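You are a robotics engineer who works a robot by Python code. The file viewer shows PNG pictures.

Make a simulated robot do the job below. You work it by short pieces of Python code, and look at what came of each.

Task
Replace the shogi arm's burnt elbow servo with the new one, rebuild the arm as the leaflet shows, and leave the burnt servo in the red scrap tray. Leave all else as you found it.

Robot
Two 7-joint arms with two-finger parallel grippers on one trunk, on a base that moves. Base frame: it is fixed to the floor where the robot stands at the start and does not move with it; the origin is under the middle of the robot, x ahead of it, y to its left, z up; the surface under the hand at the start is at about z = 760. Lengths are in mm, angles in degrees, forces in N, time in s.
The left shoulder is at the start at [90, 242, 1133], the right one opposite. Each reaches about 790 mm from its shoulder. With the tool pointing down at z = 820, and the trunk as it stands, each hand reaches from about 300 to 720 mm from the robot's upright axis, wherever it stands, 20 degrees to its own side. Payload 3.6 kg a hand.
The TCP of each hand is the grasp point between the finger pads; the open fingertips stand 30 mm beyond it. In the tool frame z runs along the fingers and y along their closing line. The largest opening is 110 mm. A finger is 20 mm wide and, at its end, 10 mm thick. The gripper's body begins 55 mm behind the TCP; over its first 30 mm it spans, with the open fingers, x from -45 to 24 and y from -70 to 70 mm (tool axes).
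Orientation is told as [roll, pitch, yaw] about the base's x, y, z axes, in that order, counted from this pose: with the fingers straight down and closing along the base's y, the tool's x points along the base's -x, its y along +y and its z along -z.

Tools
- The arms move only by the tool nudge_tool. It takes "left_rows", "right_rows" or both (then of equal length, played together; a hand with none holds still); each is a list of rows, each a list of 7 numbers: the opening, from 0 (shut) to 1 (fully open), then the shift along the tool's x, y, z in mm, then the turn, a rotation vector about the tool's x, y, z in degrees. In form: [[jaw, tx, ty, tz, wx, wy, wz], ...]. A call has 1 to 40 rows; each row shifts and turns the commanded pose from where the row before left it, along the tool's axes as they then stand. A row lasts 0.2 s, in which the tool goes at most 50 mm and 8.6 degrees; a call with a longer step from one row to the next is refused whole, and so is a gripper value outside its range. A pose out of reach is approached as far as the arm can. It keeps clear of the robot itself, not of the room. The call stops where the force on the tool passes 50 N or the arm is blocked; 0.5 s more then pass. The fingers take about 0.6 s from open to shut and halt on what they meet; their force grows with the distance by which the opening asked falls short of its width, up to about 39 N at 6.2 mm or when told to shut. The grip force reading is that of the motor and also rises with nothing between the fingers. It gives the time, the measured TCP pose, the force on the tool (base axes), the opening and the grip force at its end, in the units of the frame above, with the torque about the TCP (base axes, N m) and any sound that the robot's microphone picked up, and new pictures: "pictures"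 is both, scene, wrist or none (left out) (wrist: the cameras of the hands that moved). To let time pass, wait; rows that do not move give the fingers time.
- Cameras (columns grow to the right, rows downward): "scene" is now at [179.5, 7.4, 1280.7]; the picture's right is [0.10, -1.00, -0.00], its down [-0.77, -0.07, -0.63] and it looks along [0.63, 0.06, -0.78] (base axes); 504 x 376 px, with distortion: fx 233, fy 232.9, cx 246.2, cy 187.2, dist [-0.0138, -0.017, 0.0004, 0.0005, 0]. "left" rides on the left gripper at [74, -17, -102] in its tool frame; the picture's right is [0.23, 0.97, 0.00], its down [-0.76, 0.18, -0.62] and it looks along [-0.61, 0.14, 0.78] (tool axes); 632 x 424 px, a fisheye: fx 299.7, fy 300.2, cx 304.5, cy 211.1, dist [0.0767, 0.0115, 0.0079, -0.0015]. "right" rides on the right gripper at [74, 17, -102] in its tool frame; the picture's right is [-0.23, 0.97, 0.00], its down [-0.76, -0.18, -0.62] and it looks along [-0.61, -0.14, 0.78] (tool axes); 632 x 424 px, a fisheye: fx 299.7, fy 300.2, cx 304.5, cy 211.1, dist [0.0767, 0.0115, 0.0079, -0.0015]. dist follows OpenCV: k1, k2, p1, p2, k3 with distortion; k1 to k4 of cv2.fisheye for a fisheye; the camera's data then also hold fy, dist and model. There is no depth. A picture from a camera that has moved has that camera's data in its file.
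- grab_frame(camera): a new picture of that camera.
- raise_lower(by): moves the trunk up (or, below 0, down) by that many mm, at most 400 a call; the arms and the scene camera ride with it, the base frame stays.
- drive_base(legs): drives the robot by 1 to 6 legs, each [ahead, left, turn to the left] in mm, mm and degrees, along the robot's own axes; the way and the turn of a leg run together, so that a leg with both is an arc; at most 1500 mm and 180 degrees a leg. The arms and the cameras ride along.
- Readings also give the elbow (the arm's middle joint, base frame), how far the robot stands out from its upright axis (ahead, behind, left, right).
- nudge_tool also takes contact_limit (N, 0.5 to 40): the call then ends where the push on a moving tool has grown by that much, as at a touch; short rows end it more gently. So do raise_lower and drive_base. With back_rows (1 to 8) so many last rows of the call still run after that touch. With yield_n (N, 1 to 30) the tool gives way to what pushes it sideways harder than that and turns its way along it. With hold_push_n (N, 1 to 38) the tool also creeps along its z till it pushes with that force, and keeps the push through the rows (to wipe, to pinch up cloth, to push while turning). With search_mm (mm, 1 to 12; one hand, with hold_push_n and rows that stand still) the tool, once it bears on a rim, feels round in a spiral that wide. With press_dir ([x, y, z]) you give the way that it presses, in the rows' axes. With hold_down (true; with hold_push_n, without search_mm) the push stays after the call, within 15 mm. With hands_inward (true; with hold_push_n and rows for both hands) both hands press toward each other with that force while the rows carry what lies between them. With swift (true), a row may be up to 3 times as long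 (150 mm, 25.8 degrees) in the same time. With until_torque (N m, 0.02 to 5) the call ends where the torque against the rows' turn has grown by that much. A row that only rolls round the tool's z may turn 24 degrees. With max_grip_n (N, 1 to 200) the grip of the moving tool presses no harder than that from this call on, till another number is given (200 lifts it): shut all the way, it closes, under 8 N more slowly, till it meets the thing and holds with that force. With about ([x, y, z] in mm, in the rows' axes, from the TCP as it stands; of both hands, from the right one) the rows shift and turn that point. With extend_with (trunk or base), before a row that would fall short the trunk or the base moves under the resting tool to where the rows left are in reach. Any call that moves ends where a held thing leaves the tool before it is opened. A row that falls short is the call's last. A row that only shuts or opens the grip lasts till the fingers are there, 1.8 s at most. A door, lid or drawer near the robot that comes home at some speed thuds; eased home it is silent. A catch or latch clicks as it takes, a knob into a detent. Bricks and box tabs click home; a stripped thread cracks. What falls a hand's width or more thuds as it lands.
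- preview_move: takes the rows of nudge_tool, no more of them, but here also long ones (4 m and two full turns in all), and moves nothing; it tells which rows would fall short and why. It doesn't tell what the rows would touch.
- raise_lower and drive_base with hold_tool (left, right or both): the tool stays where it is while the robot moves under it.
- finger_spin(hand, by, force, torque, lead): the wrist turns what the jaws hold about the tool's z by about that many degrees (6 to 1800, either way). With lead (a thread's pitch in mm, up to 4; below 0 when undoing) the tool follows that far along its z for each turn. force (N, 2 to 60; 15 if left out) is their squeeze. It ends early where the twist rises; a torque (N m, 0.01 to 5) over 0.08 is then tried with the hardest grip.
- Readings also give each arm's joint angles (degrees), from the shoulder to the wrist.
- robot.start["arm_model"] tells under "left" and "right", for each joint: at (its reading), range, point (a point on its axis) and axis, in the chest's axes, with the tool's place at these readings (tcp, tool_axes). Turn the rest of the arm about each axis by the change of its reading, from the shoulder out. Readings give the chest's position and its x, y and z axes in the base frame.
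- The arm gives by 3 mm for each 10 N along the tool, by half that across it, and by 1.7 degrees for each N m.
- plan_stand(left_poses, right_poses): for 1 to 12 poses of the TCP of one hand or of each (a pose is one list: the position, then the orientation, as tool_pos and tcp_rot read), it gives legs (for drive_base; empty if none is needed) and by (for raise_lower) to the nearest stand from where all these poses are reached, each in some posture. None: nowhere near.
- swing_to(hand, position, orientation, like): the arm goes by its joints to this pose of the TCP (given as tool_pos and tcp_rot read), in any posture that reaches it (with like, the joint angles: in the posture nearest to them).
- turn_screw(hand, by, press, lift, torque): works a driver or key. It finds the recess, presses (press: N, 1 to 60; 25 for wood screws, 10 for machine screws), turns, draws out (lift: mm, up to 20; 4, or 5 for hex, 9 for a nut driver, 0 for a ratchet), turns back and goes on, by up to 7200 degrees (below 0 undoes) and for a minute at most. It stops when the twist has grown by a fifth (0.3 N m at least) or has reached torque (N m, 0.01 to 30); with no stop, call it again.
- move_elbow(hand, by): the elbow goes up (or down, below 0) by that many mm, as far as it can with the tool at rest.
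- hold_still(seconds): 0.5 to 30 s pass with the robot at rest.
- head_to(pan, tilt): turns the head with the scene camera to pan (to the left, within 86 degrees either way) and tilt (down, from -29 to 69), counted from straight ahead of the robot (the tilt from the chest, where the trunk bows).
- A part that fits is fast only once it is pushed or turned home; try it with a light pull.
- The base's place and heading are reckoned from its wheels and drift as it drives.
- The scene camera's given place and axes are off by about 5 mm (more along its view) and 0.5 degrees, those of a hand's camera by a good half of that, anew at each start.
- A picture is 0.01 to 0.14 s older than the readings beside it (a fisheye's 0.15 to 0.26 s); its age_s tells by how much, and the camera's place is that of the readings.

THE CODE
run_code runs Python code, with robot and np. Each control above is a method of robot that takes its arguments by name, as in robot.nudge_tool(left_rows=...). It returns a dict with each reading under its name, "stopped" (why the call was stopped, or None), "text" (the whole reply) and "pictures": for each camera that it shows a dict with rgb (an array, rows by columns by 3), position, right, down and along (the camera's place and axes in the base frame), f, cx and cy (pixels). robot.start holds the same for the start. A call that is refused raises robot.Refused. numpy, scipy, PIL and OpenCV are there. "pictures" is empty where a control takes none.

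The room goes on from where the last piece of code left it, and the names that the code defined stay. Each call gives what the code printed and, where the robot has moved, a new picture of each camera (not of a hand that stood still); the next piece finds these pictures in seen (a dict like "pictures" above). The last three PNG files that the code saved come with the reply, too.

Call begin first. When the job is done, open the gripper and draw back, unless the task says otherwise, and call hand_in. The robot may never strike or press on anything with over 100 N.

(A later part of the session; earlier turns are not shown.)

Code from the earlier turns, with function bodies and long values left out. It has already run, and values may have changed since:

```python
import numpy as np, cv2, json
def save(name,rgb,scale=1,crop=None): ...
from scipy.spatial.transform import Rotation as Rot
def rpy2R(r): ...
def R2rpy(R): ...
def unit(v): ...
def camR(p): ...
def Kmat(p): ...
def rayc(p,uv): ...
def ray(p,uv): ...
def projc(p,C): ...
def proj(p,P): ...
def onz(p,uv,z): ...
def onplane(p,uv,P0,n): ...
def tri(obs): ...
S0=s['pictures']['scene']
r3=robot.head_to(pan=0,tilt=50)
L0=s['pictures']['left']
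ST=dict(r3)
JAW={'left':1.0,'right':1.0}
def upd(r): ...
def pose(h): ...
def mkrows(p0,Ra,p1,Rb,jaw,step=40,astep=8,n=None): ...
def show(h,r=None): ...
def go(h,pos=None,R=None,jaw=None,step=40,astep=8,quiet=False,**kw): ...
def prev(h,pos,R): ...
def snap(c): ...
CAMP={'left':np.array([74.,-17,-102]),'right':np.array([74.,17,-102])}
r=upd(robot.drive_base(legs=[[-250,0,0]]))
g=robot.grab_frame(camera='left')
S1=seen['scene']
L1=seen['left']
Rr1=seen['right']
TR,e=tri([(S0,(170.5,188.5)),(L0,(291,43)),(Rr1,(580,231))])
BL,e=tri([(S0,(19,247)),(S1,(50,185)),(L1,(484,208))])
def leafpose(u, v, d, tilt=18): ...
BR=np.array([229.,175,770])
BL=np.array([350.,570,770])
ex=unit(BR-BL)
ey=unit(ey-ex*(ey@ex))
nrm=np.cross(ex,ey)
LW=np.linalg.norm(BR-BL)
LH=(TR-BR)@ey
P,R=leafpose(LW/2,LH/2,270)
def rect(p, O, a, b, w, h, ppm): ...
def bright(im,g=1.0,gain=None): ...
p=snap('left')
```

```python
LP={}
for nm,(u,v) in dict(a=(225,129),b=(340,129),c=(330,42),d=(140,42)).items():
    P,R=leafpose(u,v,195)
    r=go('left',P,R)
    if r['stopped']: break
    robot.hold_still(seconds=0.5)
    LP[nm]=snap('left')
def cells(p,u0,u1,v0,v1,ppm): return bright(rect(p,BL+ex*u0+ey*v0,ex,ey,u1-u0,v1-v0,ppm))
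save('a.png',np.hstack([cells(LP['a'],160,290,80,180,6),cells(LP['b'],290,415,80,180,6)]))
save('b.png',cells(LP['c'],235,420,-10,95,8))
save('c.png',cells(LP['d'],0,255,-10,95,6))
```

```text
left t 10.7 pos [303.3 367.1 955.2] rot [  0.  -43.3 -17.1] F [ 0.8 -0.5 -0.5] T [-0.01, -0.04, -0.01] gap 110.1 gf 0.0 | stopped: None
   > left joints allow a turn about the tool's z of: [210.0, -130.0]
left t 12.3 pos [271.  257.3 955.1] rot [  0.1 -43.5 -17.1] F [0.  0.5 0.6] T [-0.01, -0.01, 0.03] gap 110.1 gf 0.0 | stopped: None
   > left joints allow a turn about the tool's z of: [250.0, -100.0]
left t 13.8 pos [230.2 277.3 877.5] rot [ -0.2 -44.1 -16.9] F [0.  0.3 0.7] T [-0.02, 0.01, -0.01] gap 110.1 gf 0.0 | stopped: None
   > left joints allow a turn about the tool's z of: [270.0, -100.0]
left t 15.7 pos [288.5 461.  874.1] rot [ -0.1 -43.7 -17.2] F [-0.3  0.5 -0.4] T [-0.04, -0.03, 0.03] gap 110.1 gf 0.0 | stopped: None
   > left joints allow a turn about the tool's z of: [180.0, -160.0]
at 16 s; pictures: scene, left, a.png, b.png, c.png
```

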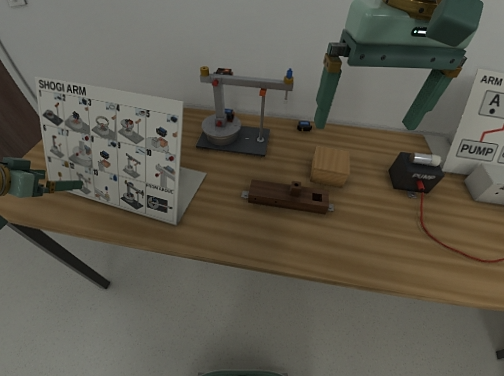

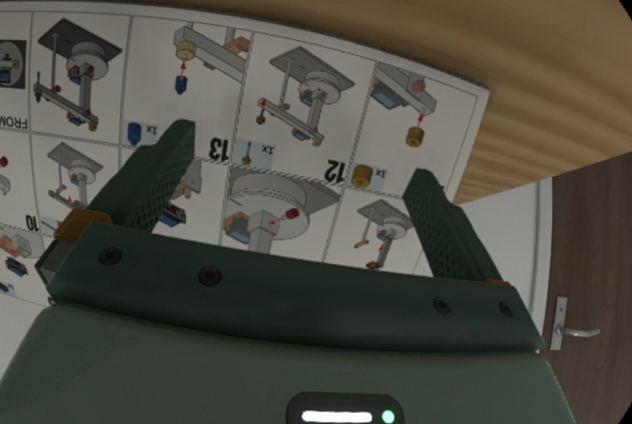

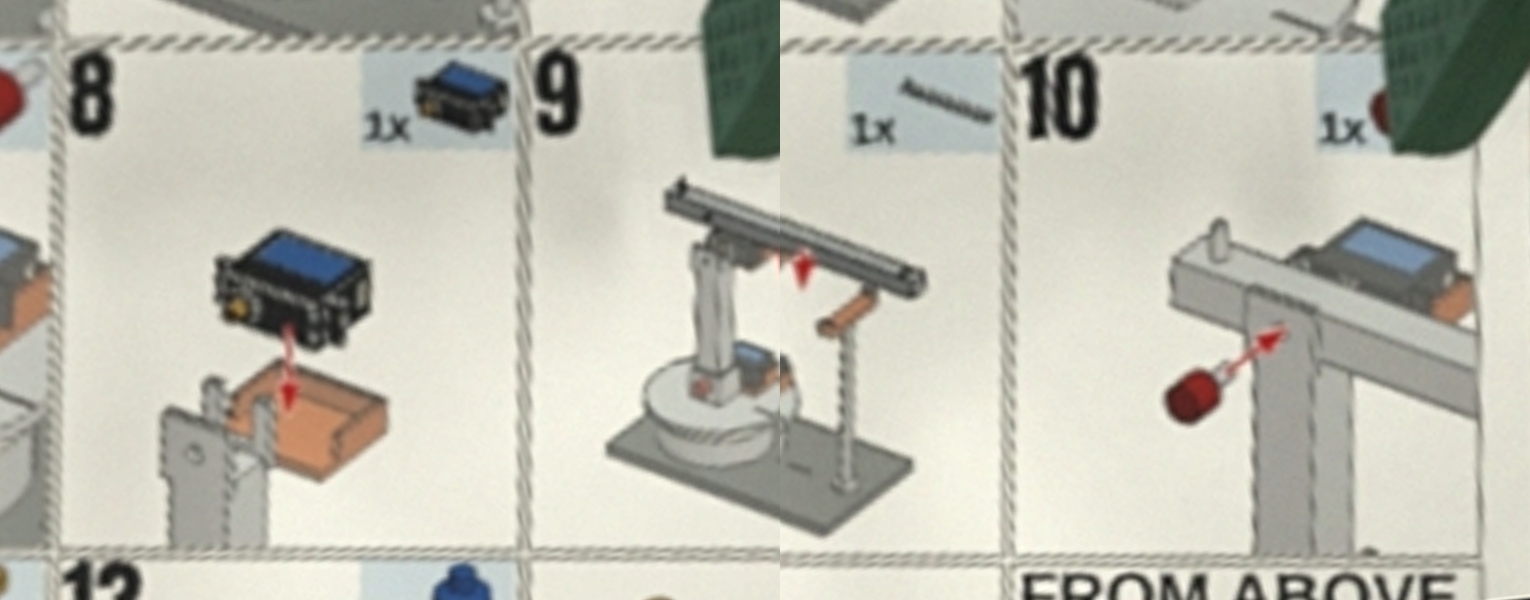

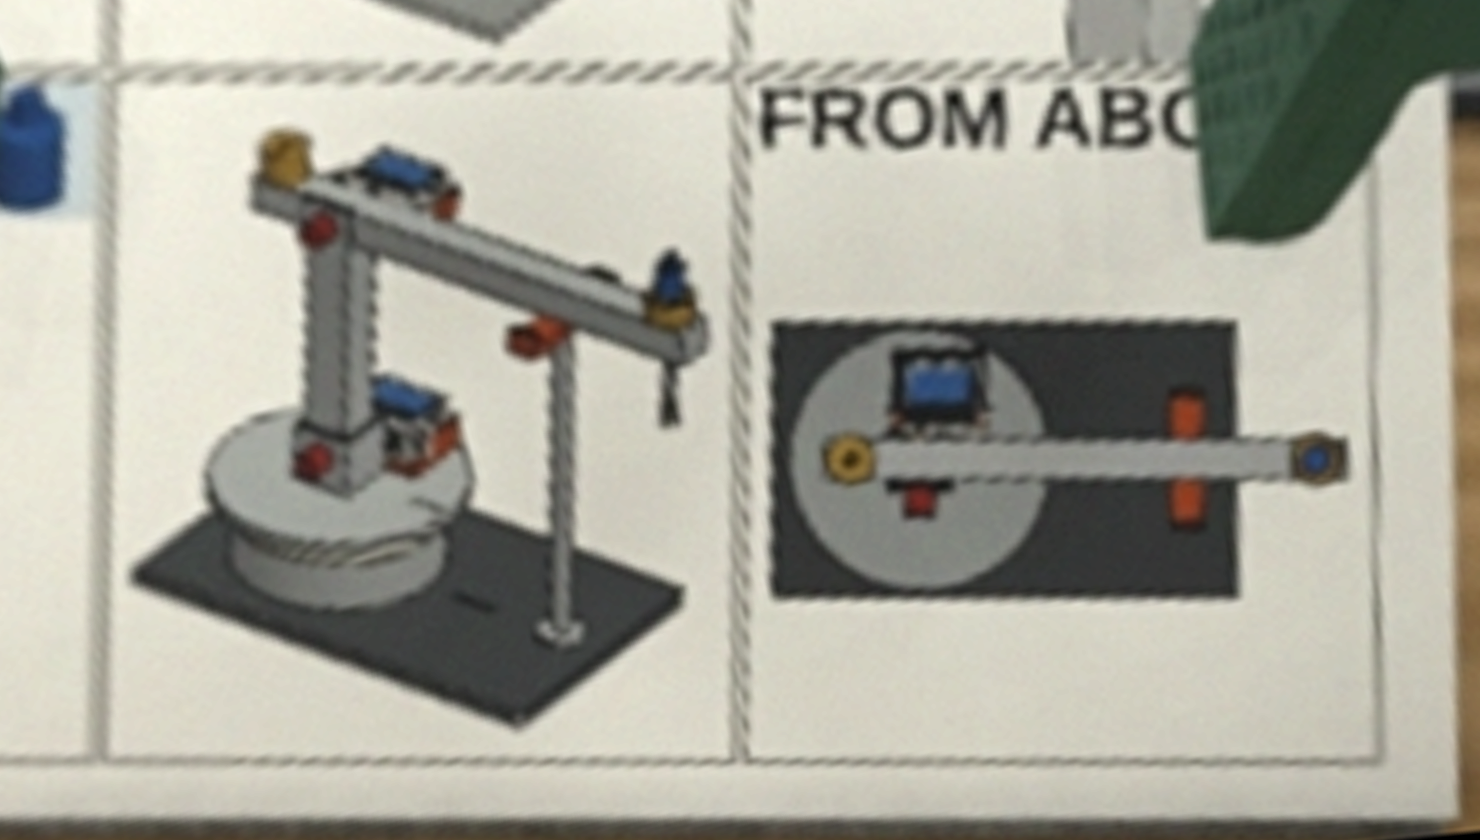

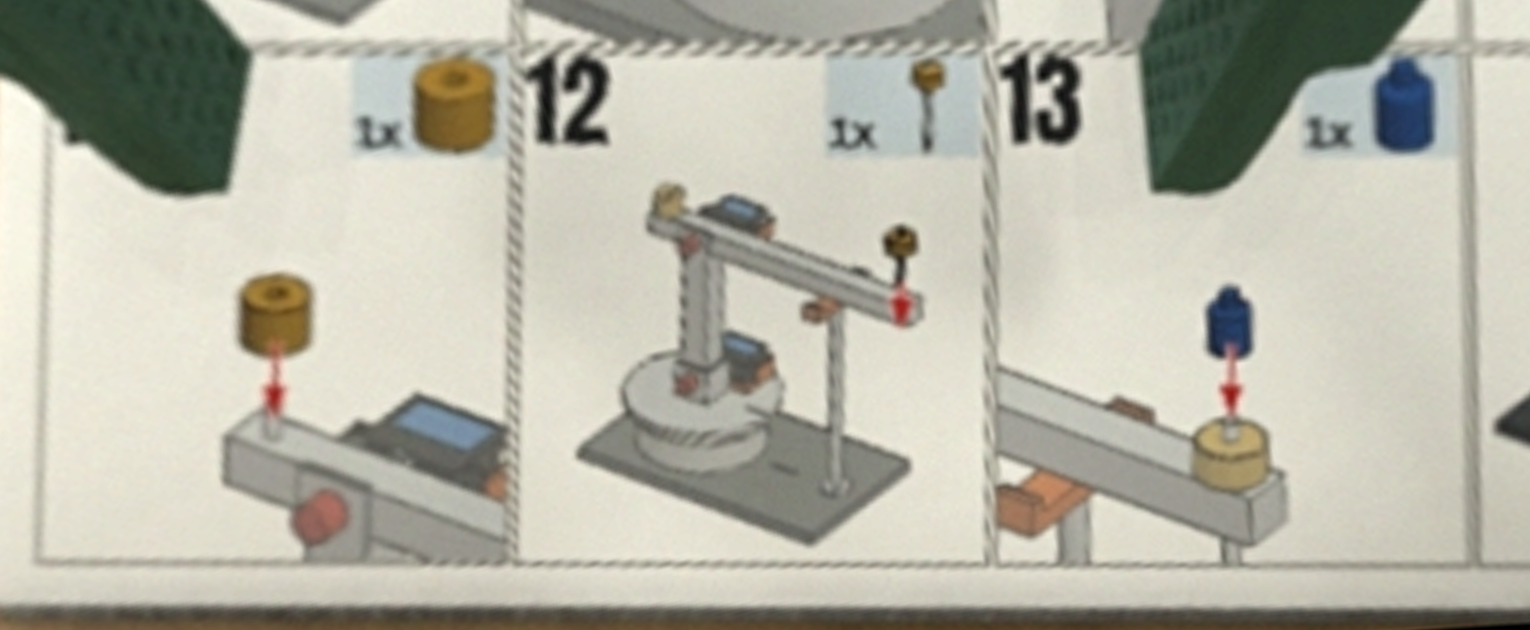

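```python
P,R=leafpose(LW/2,LH/2,290)
go('left',P,R)
go('left',[170,139,1140],rpy2R([0,0,0]))
print('table edge',onz(S1,(0,221),765),onz(S1,(250,272),765),onz(S1,(503,309),765))
r=upd(robot.drive_base(legs=[[250,0,0]])); print(r['text'])
```

```text
left t 17.6 pos [ 239.5  407.  1018.5] rot [  0.2 -43.1 -16.9] F [ 0.   0.1 -0.2] T [-0.02, 0.0, 0.04] gap 110.1 gf 0.2 | stopped: None
   > left joints allow a turn about the tool's z of: [200.0, -140.0]
left t 19.7 pos [ 169.3  137.1 1140.7] rot [-0.1  0.1  0.2] F [ 0.2  0.2 -0.6] T [-0.01, 0.01, 0.02] gap 110.1 gf 0.0 | stopped: None
   > left joints allow a turn about the tool's z of: [290.0, -80.0]
table edge [243.5 664.1 765. ] [113.8  -8.1 765. ] [  21.2 -544.5  765. ]
t: 23.6
left_tool_pos: [422.8, 133.5, 1141.6]
left_tcp_rot: [-0.1, 0.1, 0.1]
left_force: [0.0, -0.5, -0.4]
left_torque: [-0.03, -0.01, 0.01]
left_finger_gap: 110.1
left_grip_force: 0.0
left_joint angles: [133.2, 35.5, -91.3, 107.3, 162.2, -121.9, 115.9]
left_elbow: [323.6, 395.5, 1277.8]
right_tool_pos: [442.0, -162.6, 1131.9]
right_tcp_rot: [-0.1, 0.1, 0.1]
right_force: [-0.2, -0.2, 1.1]
right_torque: [-0.03, -0.02, 0.0]
right_finger_gap: 110.2
right_grip_force: 0.1
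right_joint angles: [132.3, 39.2, -93.4, 106.4, -104.5, 122.3, -153.7]
right_elbow: [316.7, -418.3, 1265.4]
trunk travel left (down, up): [-249.0, 514.0]
robot x, y, heading: [-0.7, 0.4, 0.1]
stands out: [498.0, 270.0, 459.0, 479.0]
chest position: [71.0, -0.0, 1136.0]
chest axes: [[0.9804, -0.0007, -0.1972], [0.0007, 1.0, 0.0], [0.1972, -0.0001, 0.9804]]
head pan, tilt: [-0.1, 49.9]
at 24 s; pictures: scene, right, left
```

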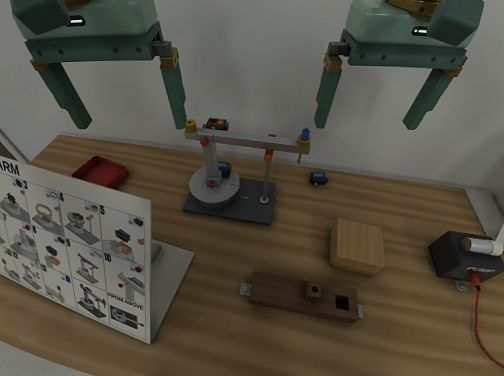

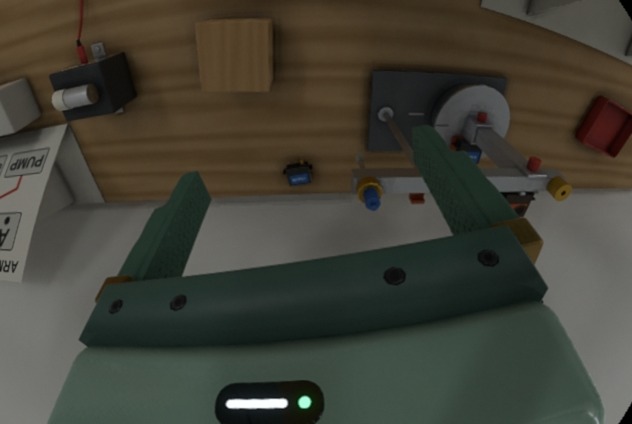

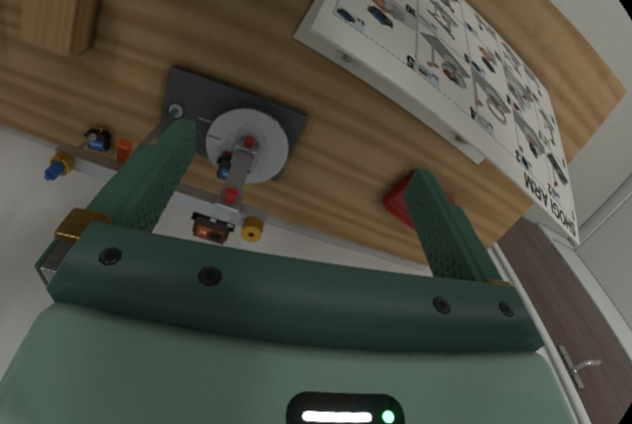

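```python
YAW=-10.6
A_=np.array([np.sin(np.radians(YAW)),-np.cos(np.radians(YAW)),0]); B_=np.array([np.cos(np.radians(YAW)),np.sin(np.radians(YAW)),0]); Z_=np.array([0,0,1.])
V={}
def take(nm,h):
    upd(robot.hold_still(seconds=0.5))
    p=snap(h); p['tool']=pose(h); p['hand']=h; V[nm]=p; return p
def view(p,C,w,scale_px=900,up=Z_,gain=None,g=0.8):
    # virtual pinhole picture centred on C, w mm wide at C
    d=unit(C-p['position']); r_=unit(np.cross(d,up)); u_=np.cross(r_,d)
    return bright(rect(p,C-r_*w/2-u_*w/2,r_,u_,w,w,scale_px/w),g,gain)
EL=np.array([590.,80,975])
go('left',[540,100,1100],rpy2R([0,0,YAW])); take('e1','left')
go('left',[620,85,1060],rpy2R([0,0,YAW])); take('e2','left')
save('a.png',view(V['e1'],EL,160,1000,B_)); save('b.png',view(V['e2'],EL,160,1000,B_))
```

```text
left t 24.9 pos [ 543.   101.5 1100. ] rot [  0.    0.2 -10.5] F [ 0.6 -0.6 -0.2] T [0.03, 0.04, -0.02] gap 110.1 gf 0.1 | stopped: None
   > left joints allow a turn about the tool's z of: [290.0, -100.0]
left t 26.5 pos [ 617.    86.  1058.6] rot [  0.   -0.2 -11.1] F [-0.3  0.3  0.4] T [0.0, 0.02, 0.0] gap 110.1 gf 0.0 | stopped: None
   > left joints allow a turn about the tool's z of: [270.0, -110.0]
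at 27 s; pictures: scene, left, a.png, b.png
```

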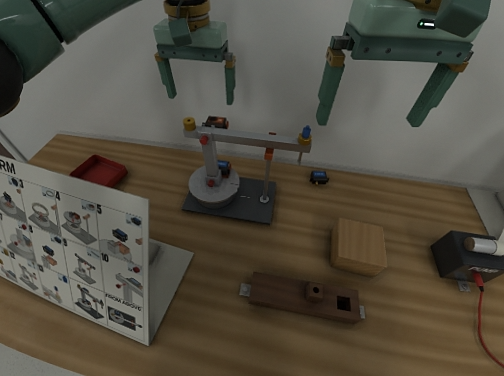

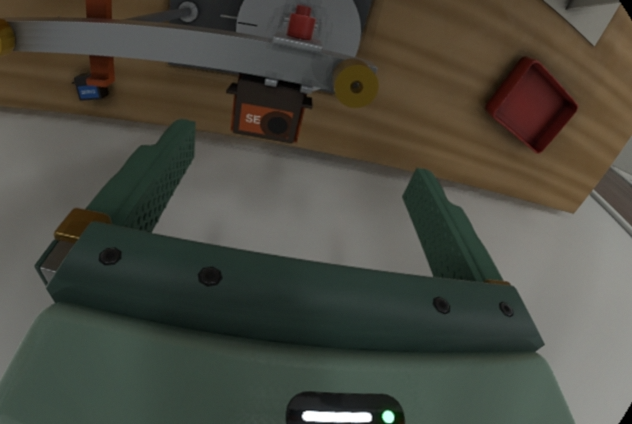

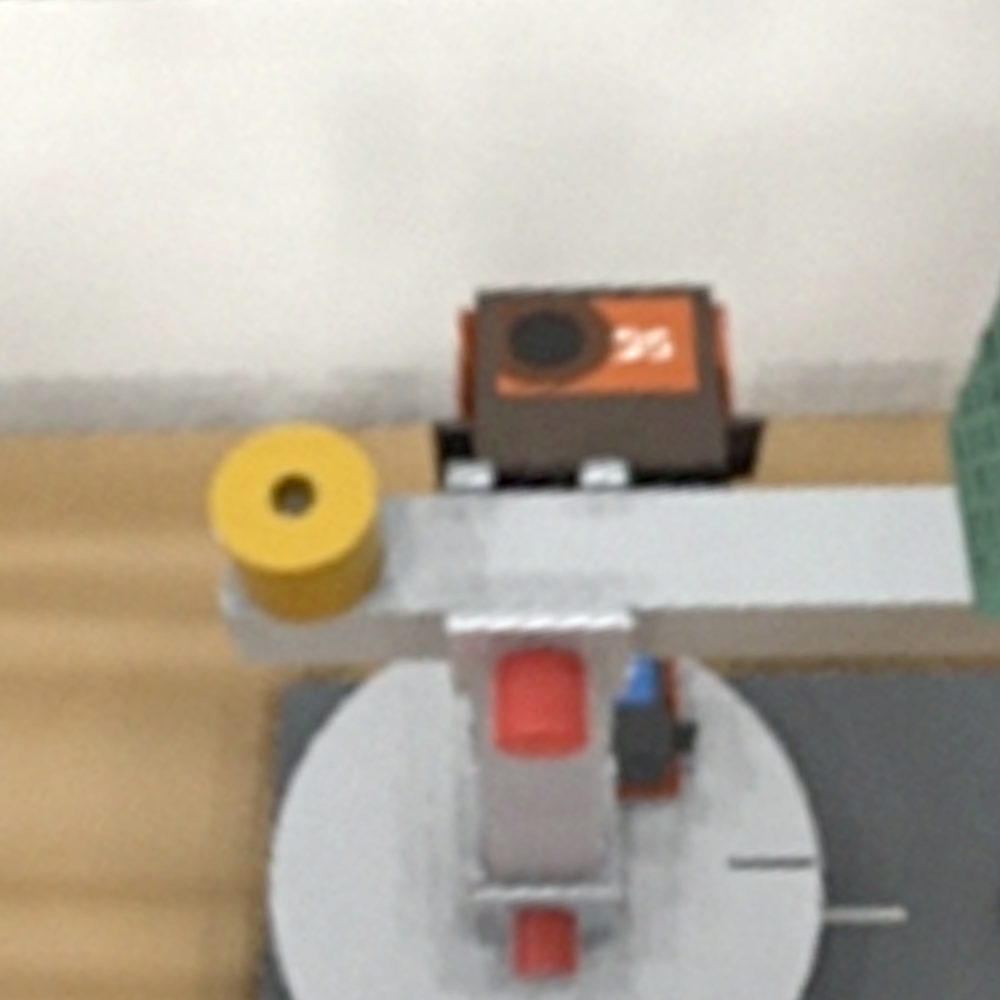

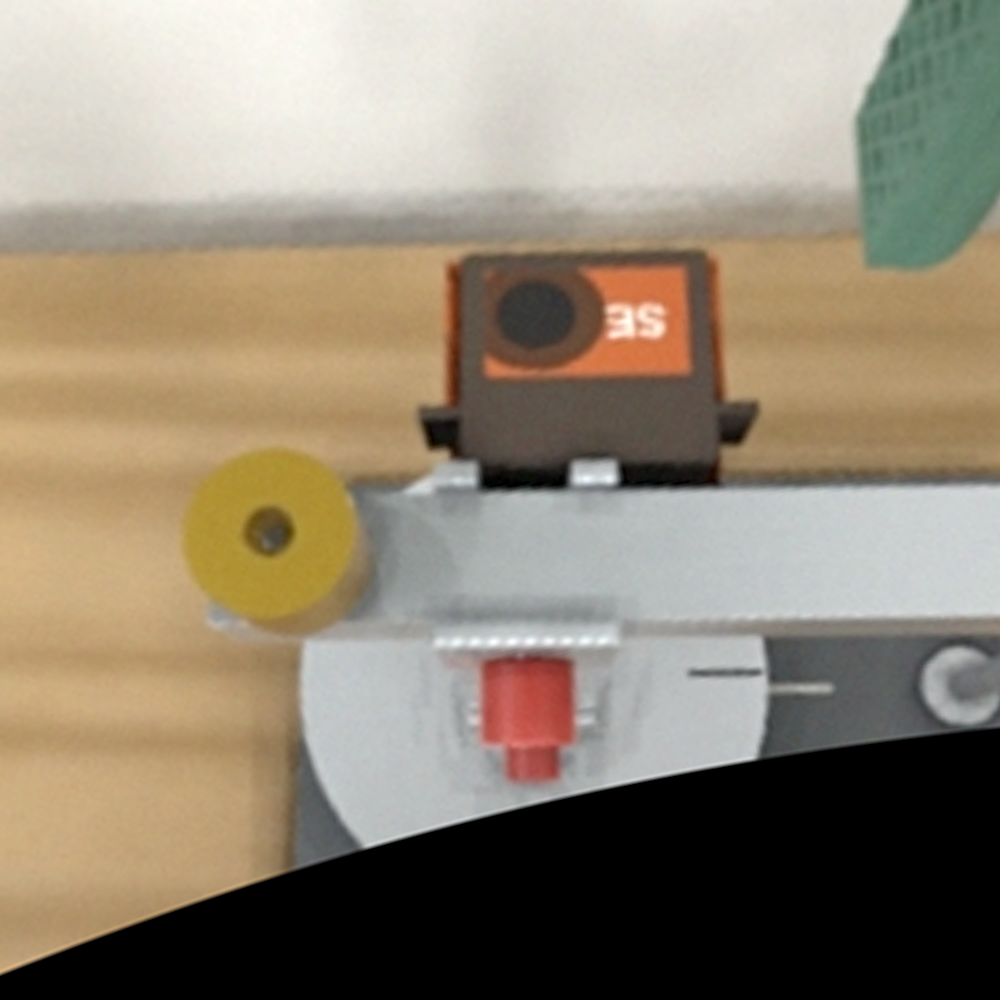

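```python
print('far edge',onz(V['e2'],(200,133),768),onz(V['e2'],(560,210),768),onz(V['e1'],(400,225),768))
def goc(h,pos,R=None,tol=0.6,n=3,**kw):
    r=go(h,pos,R,quiet=True,**kw)
    for i in range(n):
        if r['stopped']: break
        p,Rm=pose(h)
        ea=0 if R is None else np.degrees(np.linalg.norm(Rot.from_matrix(Rm.T@R).as_rotvec()))
        if np.linalg.norm(p-pos)<tol and ea<0.3: break
        r=go(h,pos,R,quiet=True,**kw)
    show(h); return r
go('left',[590,90,1080],rpy2R([0,0,YAW]))
# from the robot's left side, looking along the forearm
goc('left',np.array([600,150,1070.]),rpy2R([0,0,YAW-80])); take('e3','left')
save('a.png',view(V['e3'],EL,160,1000,Z_))
prev('left',[612,110,1045],rpy2R([0,0,YAW-80]));
```

```text
far edge [719.1 -60.7 768. ] [835.2 619.8 768. ] [834.2 303.2 768. ]
left t 28.3 pos [ 589.8   90.1 1080. ] rot [  0.2  -0.1 -10.4] F [ 0.1 -0.6  0.1] T [0.01, 0.02, -0.03] gap 110.1 gf 0.1 | stopped: None
   > left joints allow a turn about the tool's z of: [280.0, -110.0]
left t 33.5 pos [ 600.3  150.8 1070.3] rot [ -0.3   0.  -90.9] F [0.5 1.  0.2] T [-0.01, -0.01, 0.0] gap 110.1 gf 0.3 | stopped: None
every row is in reach
at 34 s; pictures: scene, left, a.png
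```

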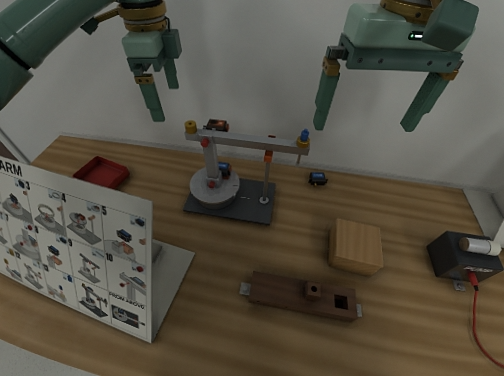

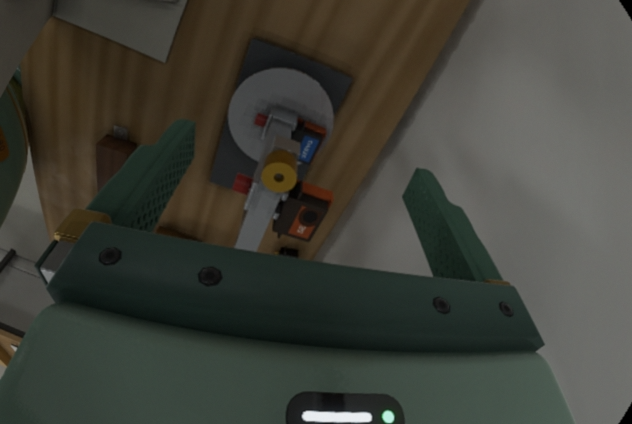

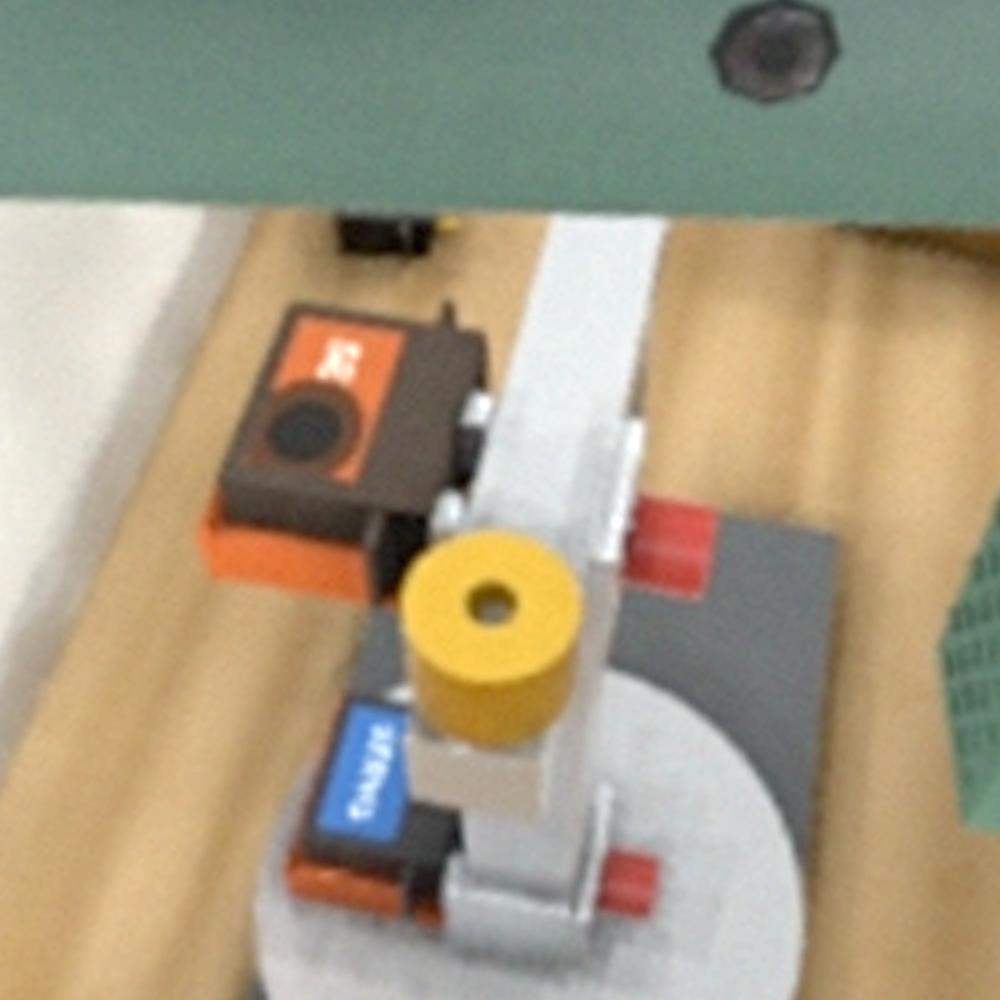

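```python
goc('left',np.array([600,95,1045.]),rpy2R([0,0,YAW-80])); take('e4','left')
goc('left',np.array([600,175,1010.]),rpy2R([0,-30,YAW-75])); take('e5','left')
goc('left',np.array([600,110,1070.]),rpy2R([0,0,YAW-45])); take('e6','left')
save('a.png',view(V['e4'],EL,120,1000,Z_))
save('b.png',view(V['e5'],EL,120,1000,Z_))
save('c.png',view(V['e6'],EL,120,1000,Z_))
```

```text
left t 36.3 pos [ 601.1   96.1 1043.8] rot [  0.1   0.  -90.3] F [ 0.4  0.1 -0.6] T [0.01, 0.02, -0.01] gap 110.1 gf 0.1 | stopped: None
left t 39.9 pos [ 600.3  174.5 1009.9] rot [ -0.2 -30.  -85.7] F [-0.7  0.6 -0.4] T [0.01, 0.0, -0.04] gap 110.1 gf 0.0 | stopped: None
left t 43.8 pos [ 601.3  109.8 1071. ] rot [ -0.3  -0.2 -55.9] F [-1.3 -0.5 -0.7] T [0.01, 0.03, -0.03] gap 110.1 gf 0.1 | stopped: None
at 44 s; pictures: scene, left, a.png, b.png, c.png
```

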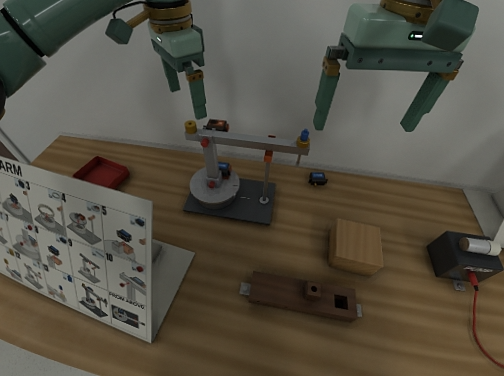

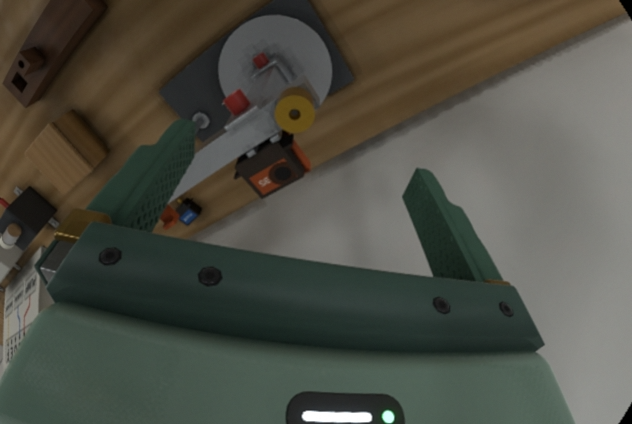

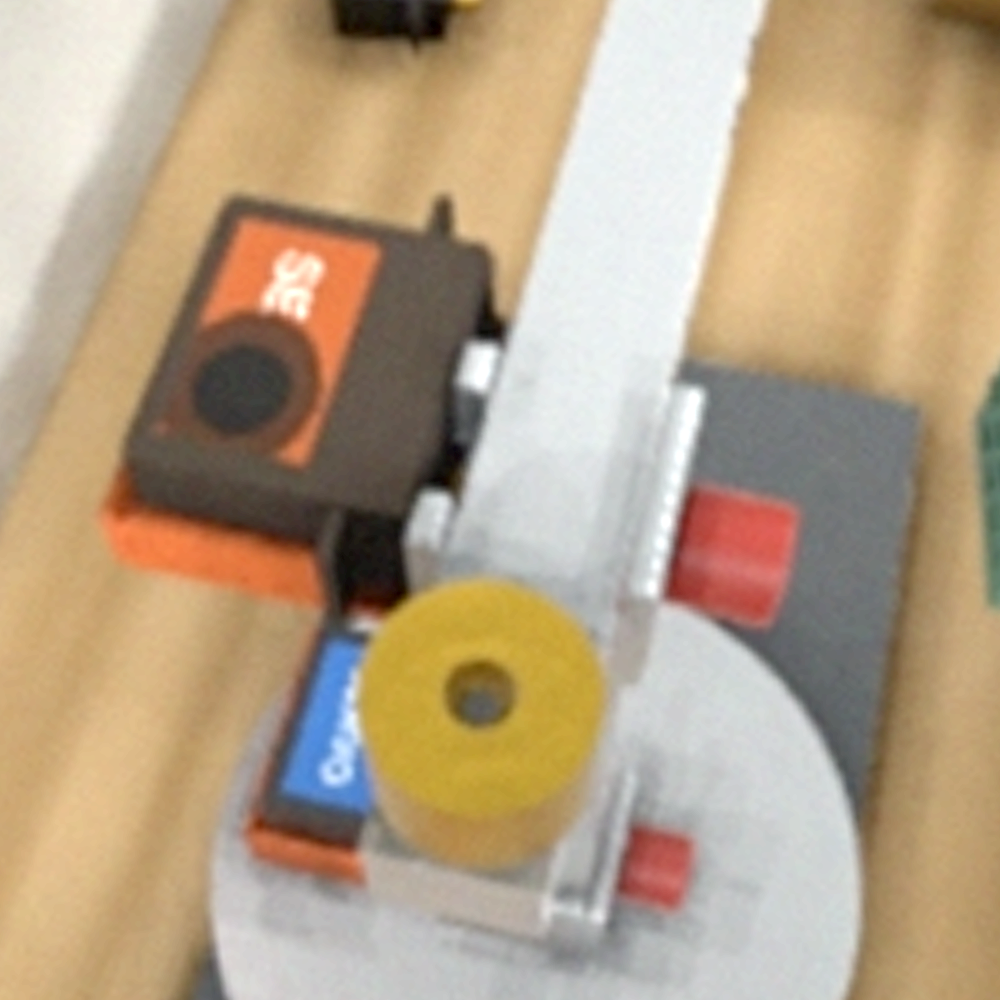

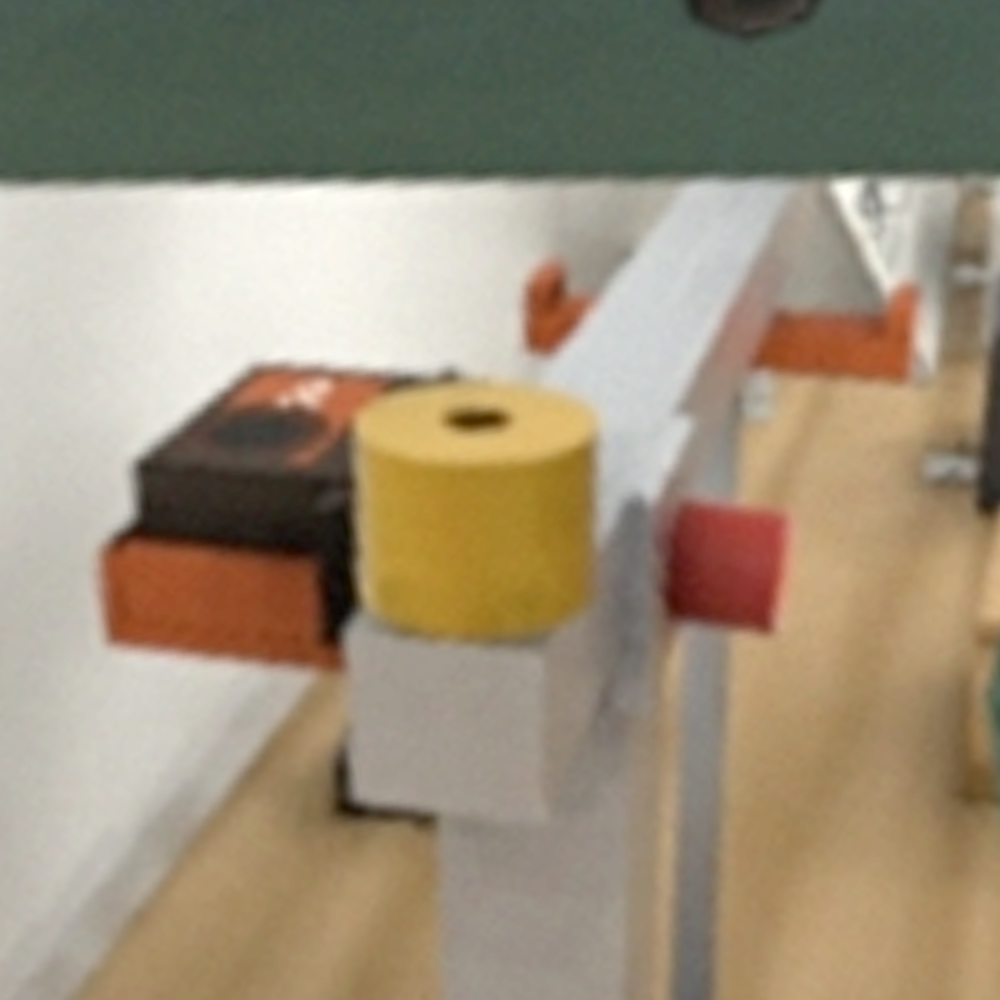

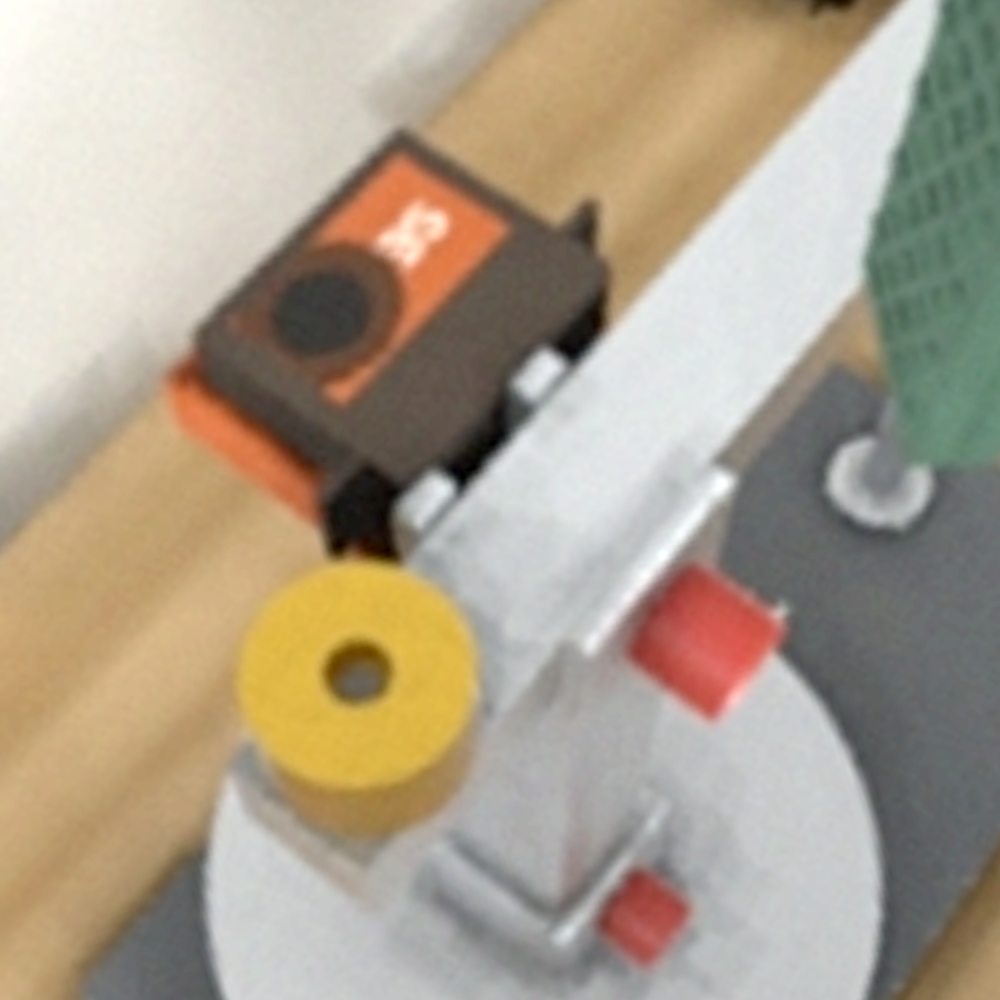

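```python
go('left',[560,260,1150],rpy2R([0,0,YAW-20]))
NZ=np.array([548.,-117,975])
goc('right',np.array([520,-120,1085.]),rpy2R([0,0,YAW])); take('n1','right')
goc('right',np.array([480,-120,1000.]),rpy2R([0,-35,YAW])); take('n2','right')
goc('right',np.array([480,-120,1090.]),rpy2R([0,0,YAW]))
goc('right',np.array([550,-130,1070.]),rpy2R([0,0,YAW+70])); take('n3','right')
save('a.png',view(V['n1'],NZ,150,1000,B_))
save('b.png',view(V['n2'],NZ,150,1000,Z_))
save('c.png',view(V['n3'],NZ,150,1000,Z_))
```

```text
left t 46.0 pos [ 556.2  260.2 1146.9] rot [  0.2  -0.1 -30.5] F [ 0.4 -0.2  0.1] T [0.04, -0.02, 0.01] gap 110.1 gf 0.0 | stopped: None
   > left joints allow a turn about the tool's z of: [250.0, -130.0]
right t 49.6 pos [ 519.7 -120.2 1085.1] rot [ -0.2   0.  -10.7] F [ 0.   0.2 -0.6] T [-0.04, 0.03, 0.0] gap 110.2 gf 0.1 | stopped: None
right t 53.2 pos [ 481.  -121.6 1000.9] rot [  0.3 -35.1 -10.7] F [ 0.7 -0.3  0.3] T [0.03, -0.02, 0.0] gap 110.2 gf 0.1 | stopped: None
right t 56.8 pos [ 480.5 -119.9 1090.3] rot [  0.    0.1 -10.8] F [ 0.3 -0.3 -0.5] T [0.01, 0.03, -0.01] gap 110.2 gf 0.0 | stopped: None
right t 59.0 pos [ 511.1 -124.9 1081. ] rot [ 0.3  0.  19.5] F [ 0.2 -0.6  0.2] T [0.04, 0.02, 0.02] gap 110.2 gf 0.1 | stopped: None
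at 60 s; pictures: scene, right, left, a.png, b.png, c.png
```

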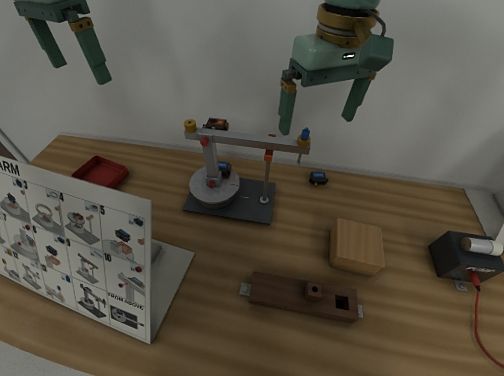

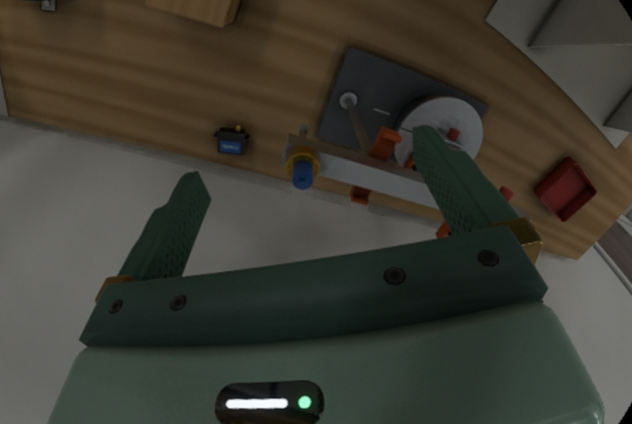

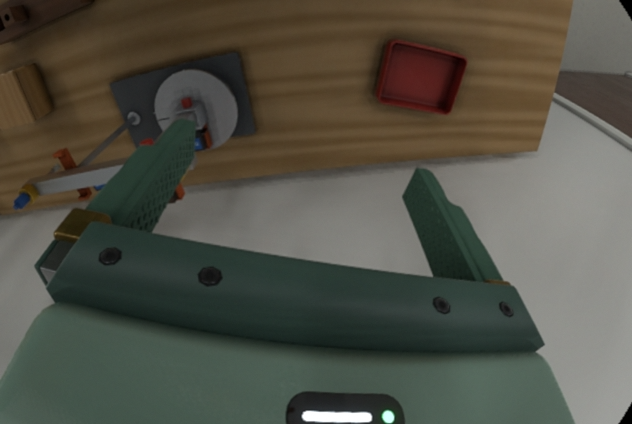

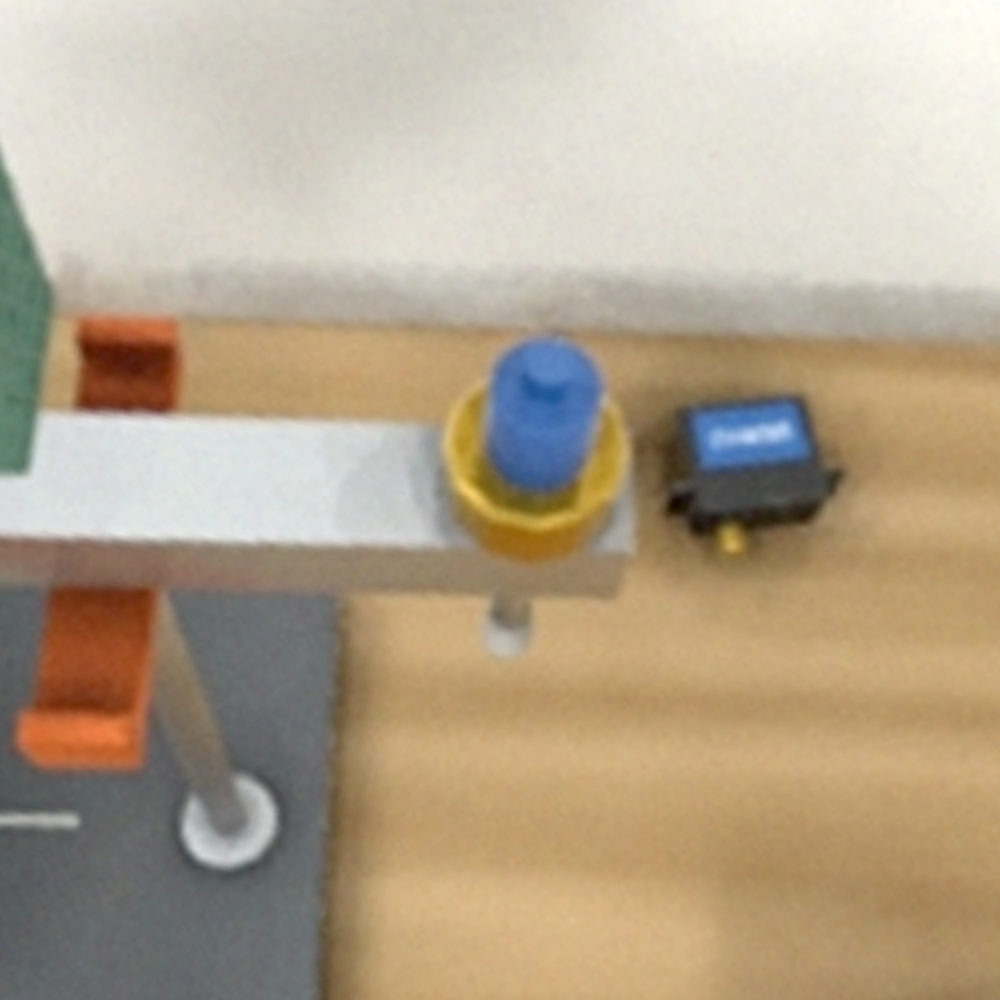

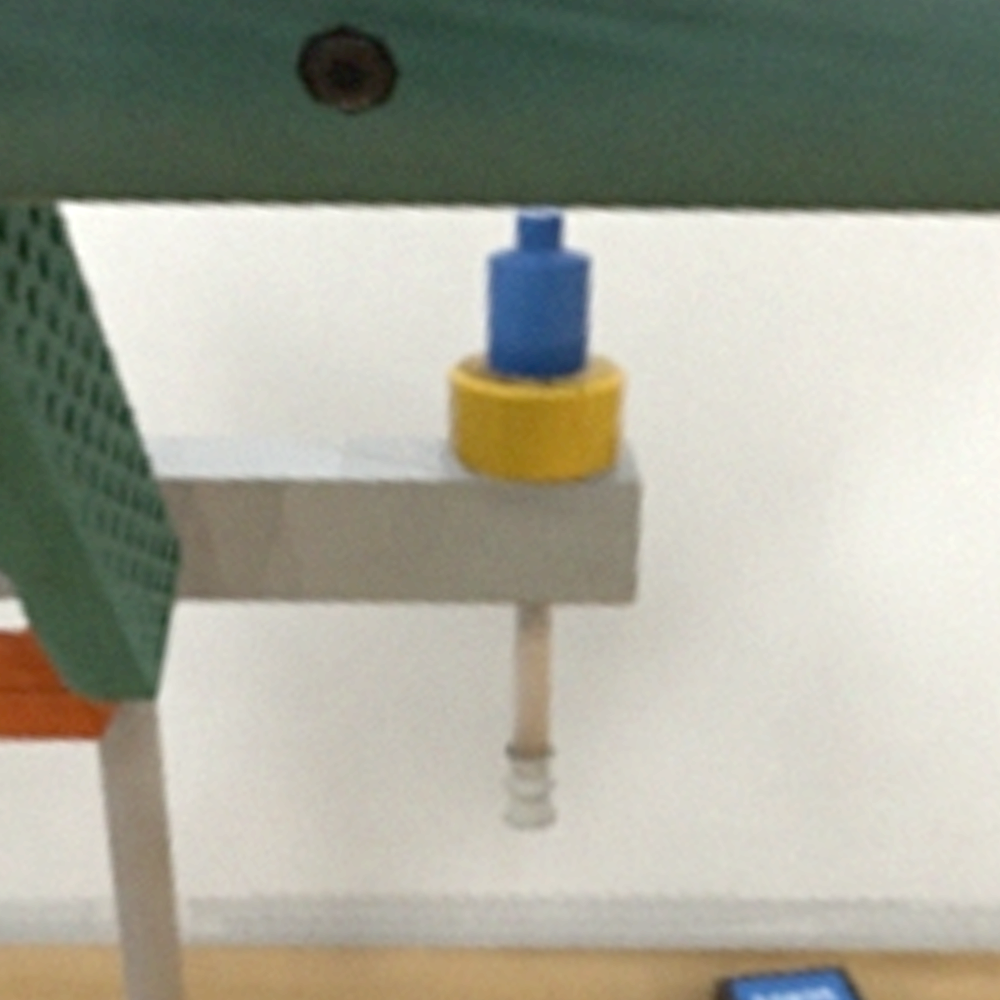

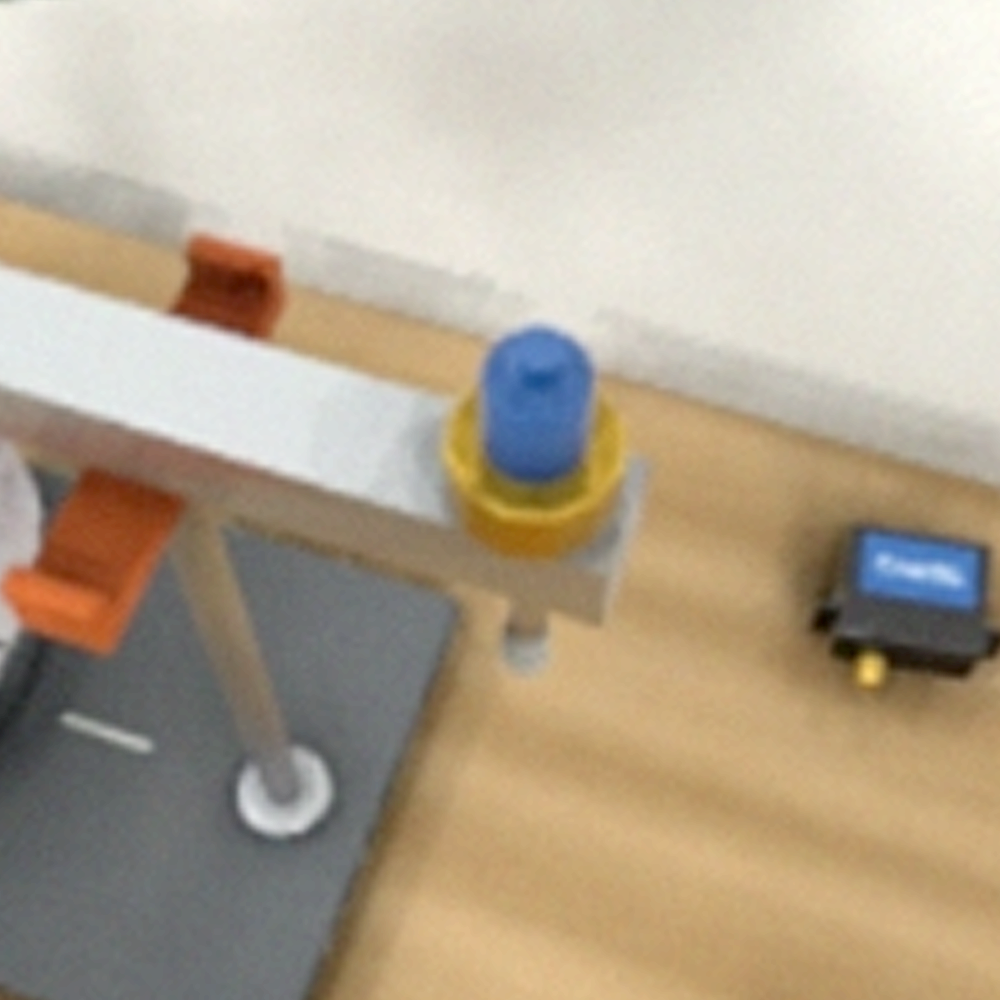

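```python
print(ST['right_joint angles'],ST['left_joint angles'])
goc('right',np.array([560,-130,1080.]),rpy2R([0,0,YAW-70])); take('n4','right')
goc('right',np.array([450,-230,1060.]),rpy2R([0,0,YAW]))
goc('right',np.array([400,-230,930.]),rpy2R([0,0,YAW])); take('k1','right')
goc('right',np.array([320,-150,900.]),rpy2R([0,0,YAW])); take('k2','right')
save('a.png',view(V['n4'],NZ,150,1000,Z_))
save('b.png',view(V['k1'],np.array([380,-230,800.]),300,1100,B_))
save('c.png',view(V['k2'],np.array([310,-130,790.]),300,1100,B_))
```

```text
[136.7, 25.9, -114.1, 92.3, -89.1, 99.5, -172.6] [124.6, 38.5, -89.2, 76.2, 158.4, -140.0, 63.7]
right t 63.8 pos [ 560.3 -130.3 1079.8] rot [  0.    0.  -80.6] F [ 0.   0.  -0.2] T [-0.01, 0.02, 0.0] gap 110.2 gf 0.0 | stopped: None
right t 68.4 pos [ 449.  -230.1 1060.1] rot [ -0.1   0.  -10.6] F [-0.6  0.8  0.1] T [-0.01, 0.0, -0.02] gap 110.2 gf 0.0 | stopped: None
right t 70.8 pos [ 400.3 -229.8  929.7] rot [ -0.1   0.  -10.5] F [0.1 0.  0.4] T [0.0, 0.0, 0.01] gap 110.2 gf 0.0 | stopped: None
right t 73.7 pos [ 319.3 -149.9  899.4] rot [  0.1   0.1 -10.5] F [ 0.4 -0.6  0.5] T [0.02, 0.0, 0.01] gap 110.2 gf 0.1 | stopped: None
at 74 s; pictures: scene, right, a.png, b.png, c.png
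```

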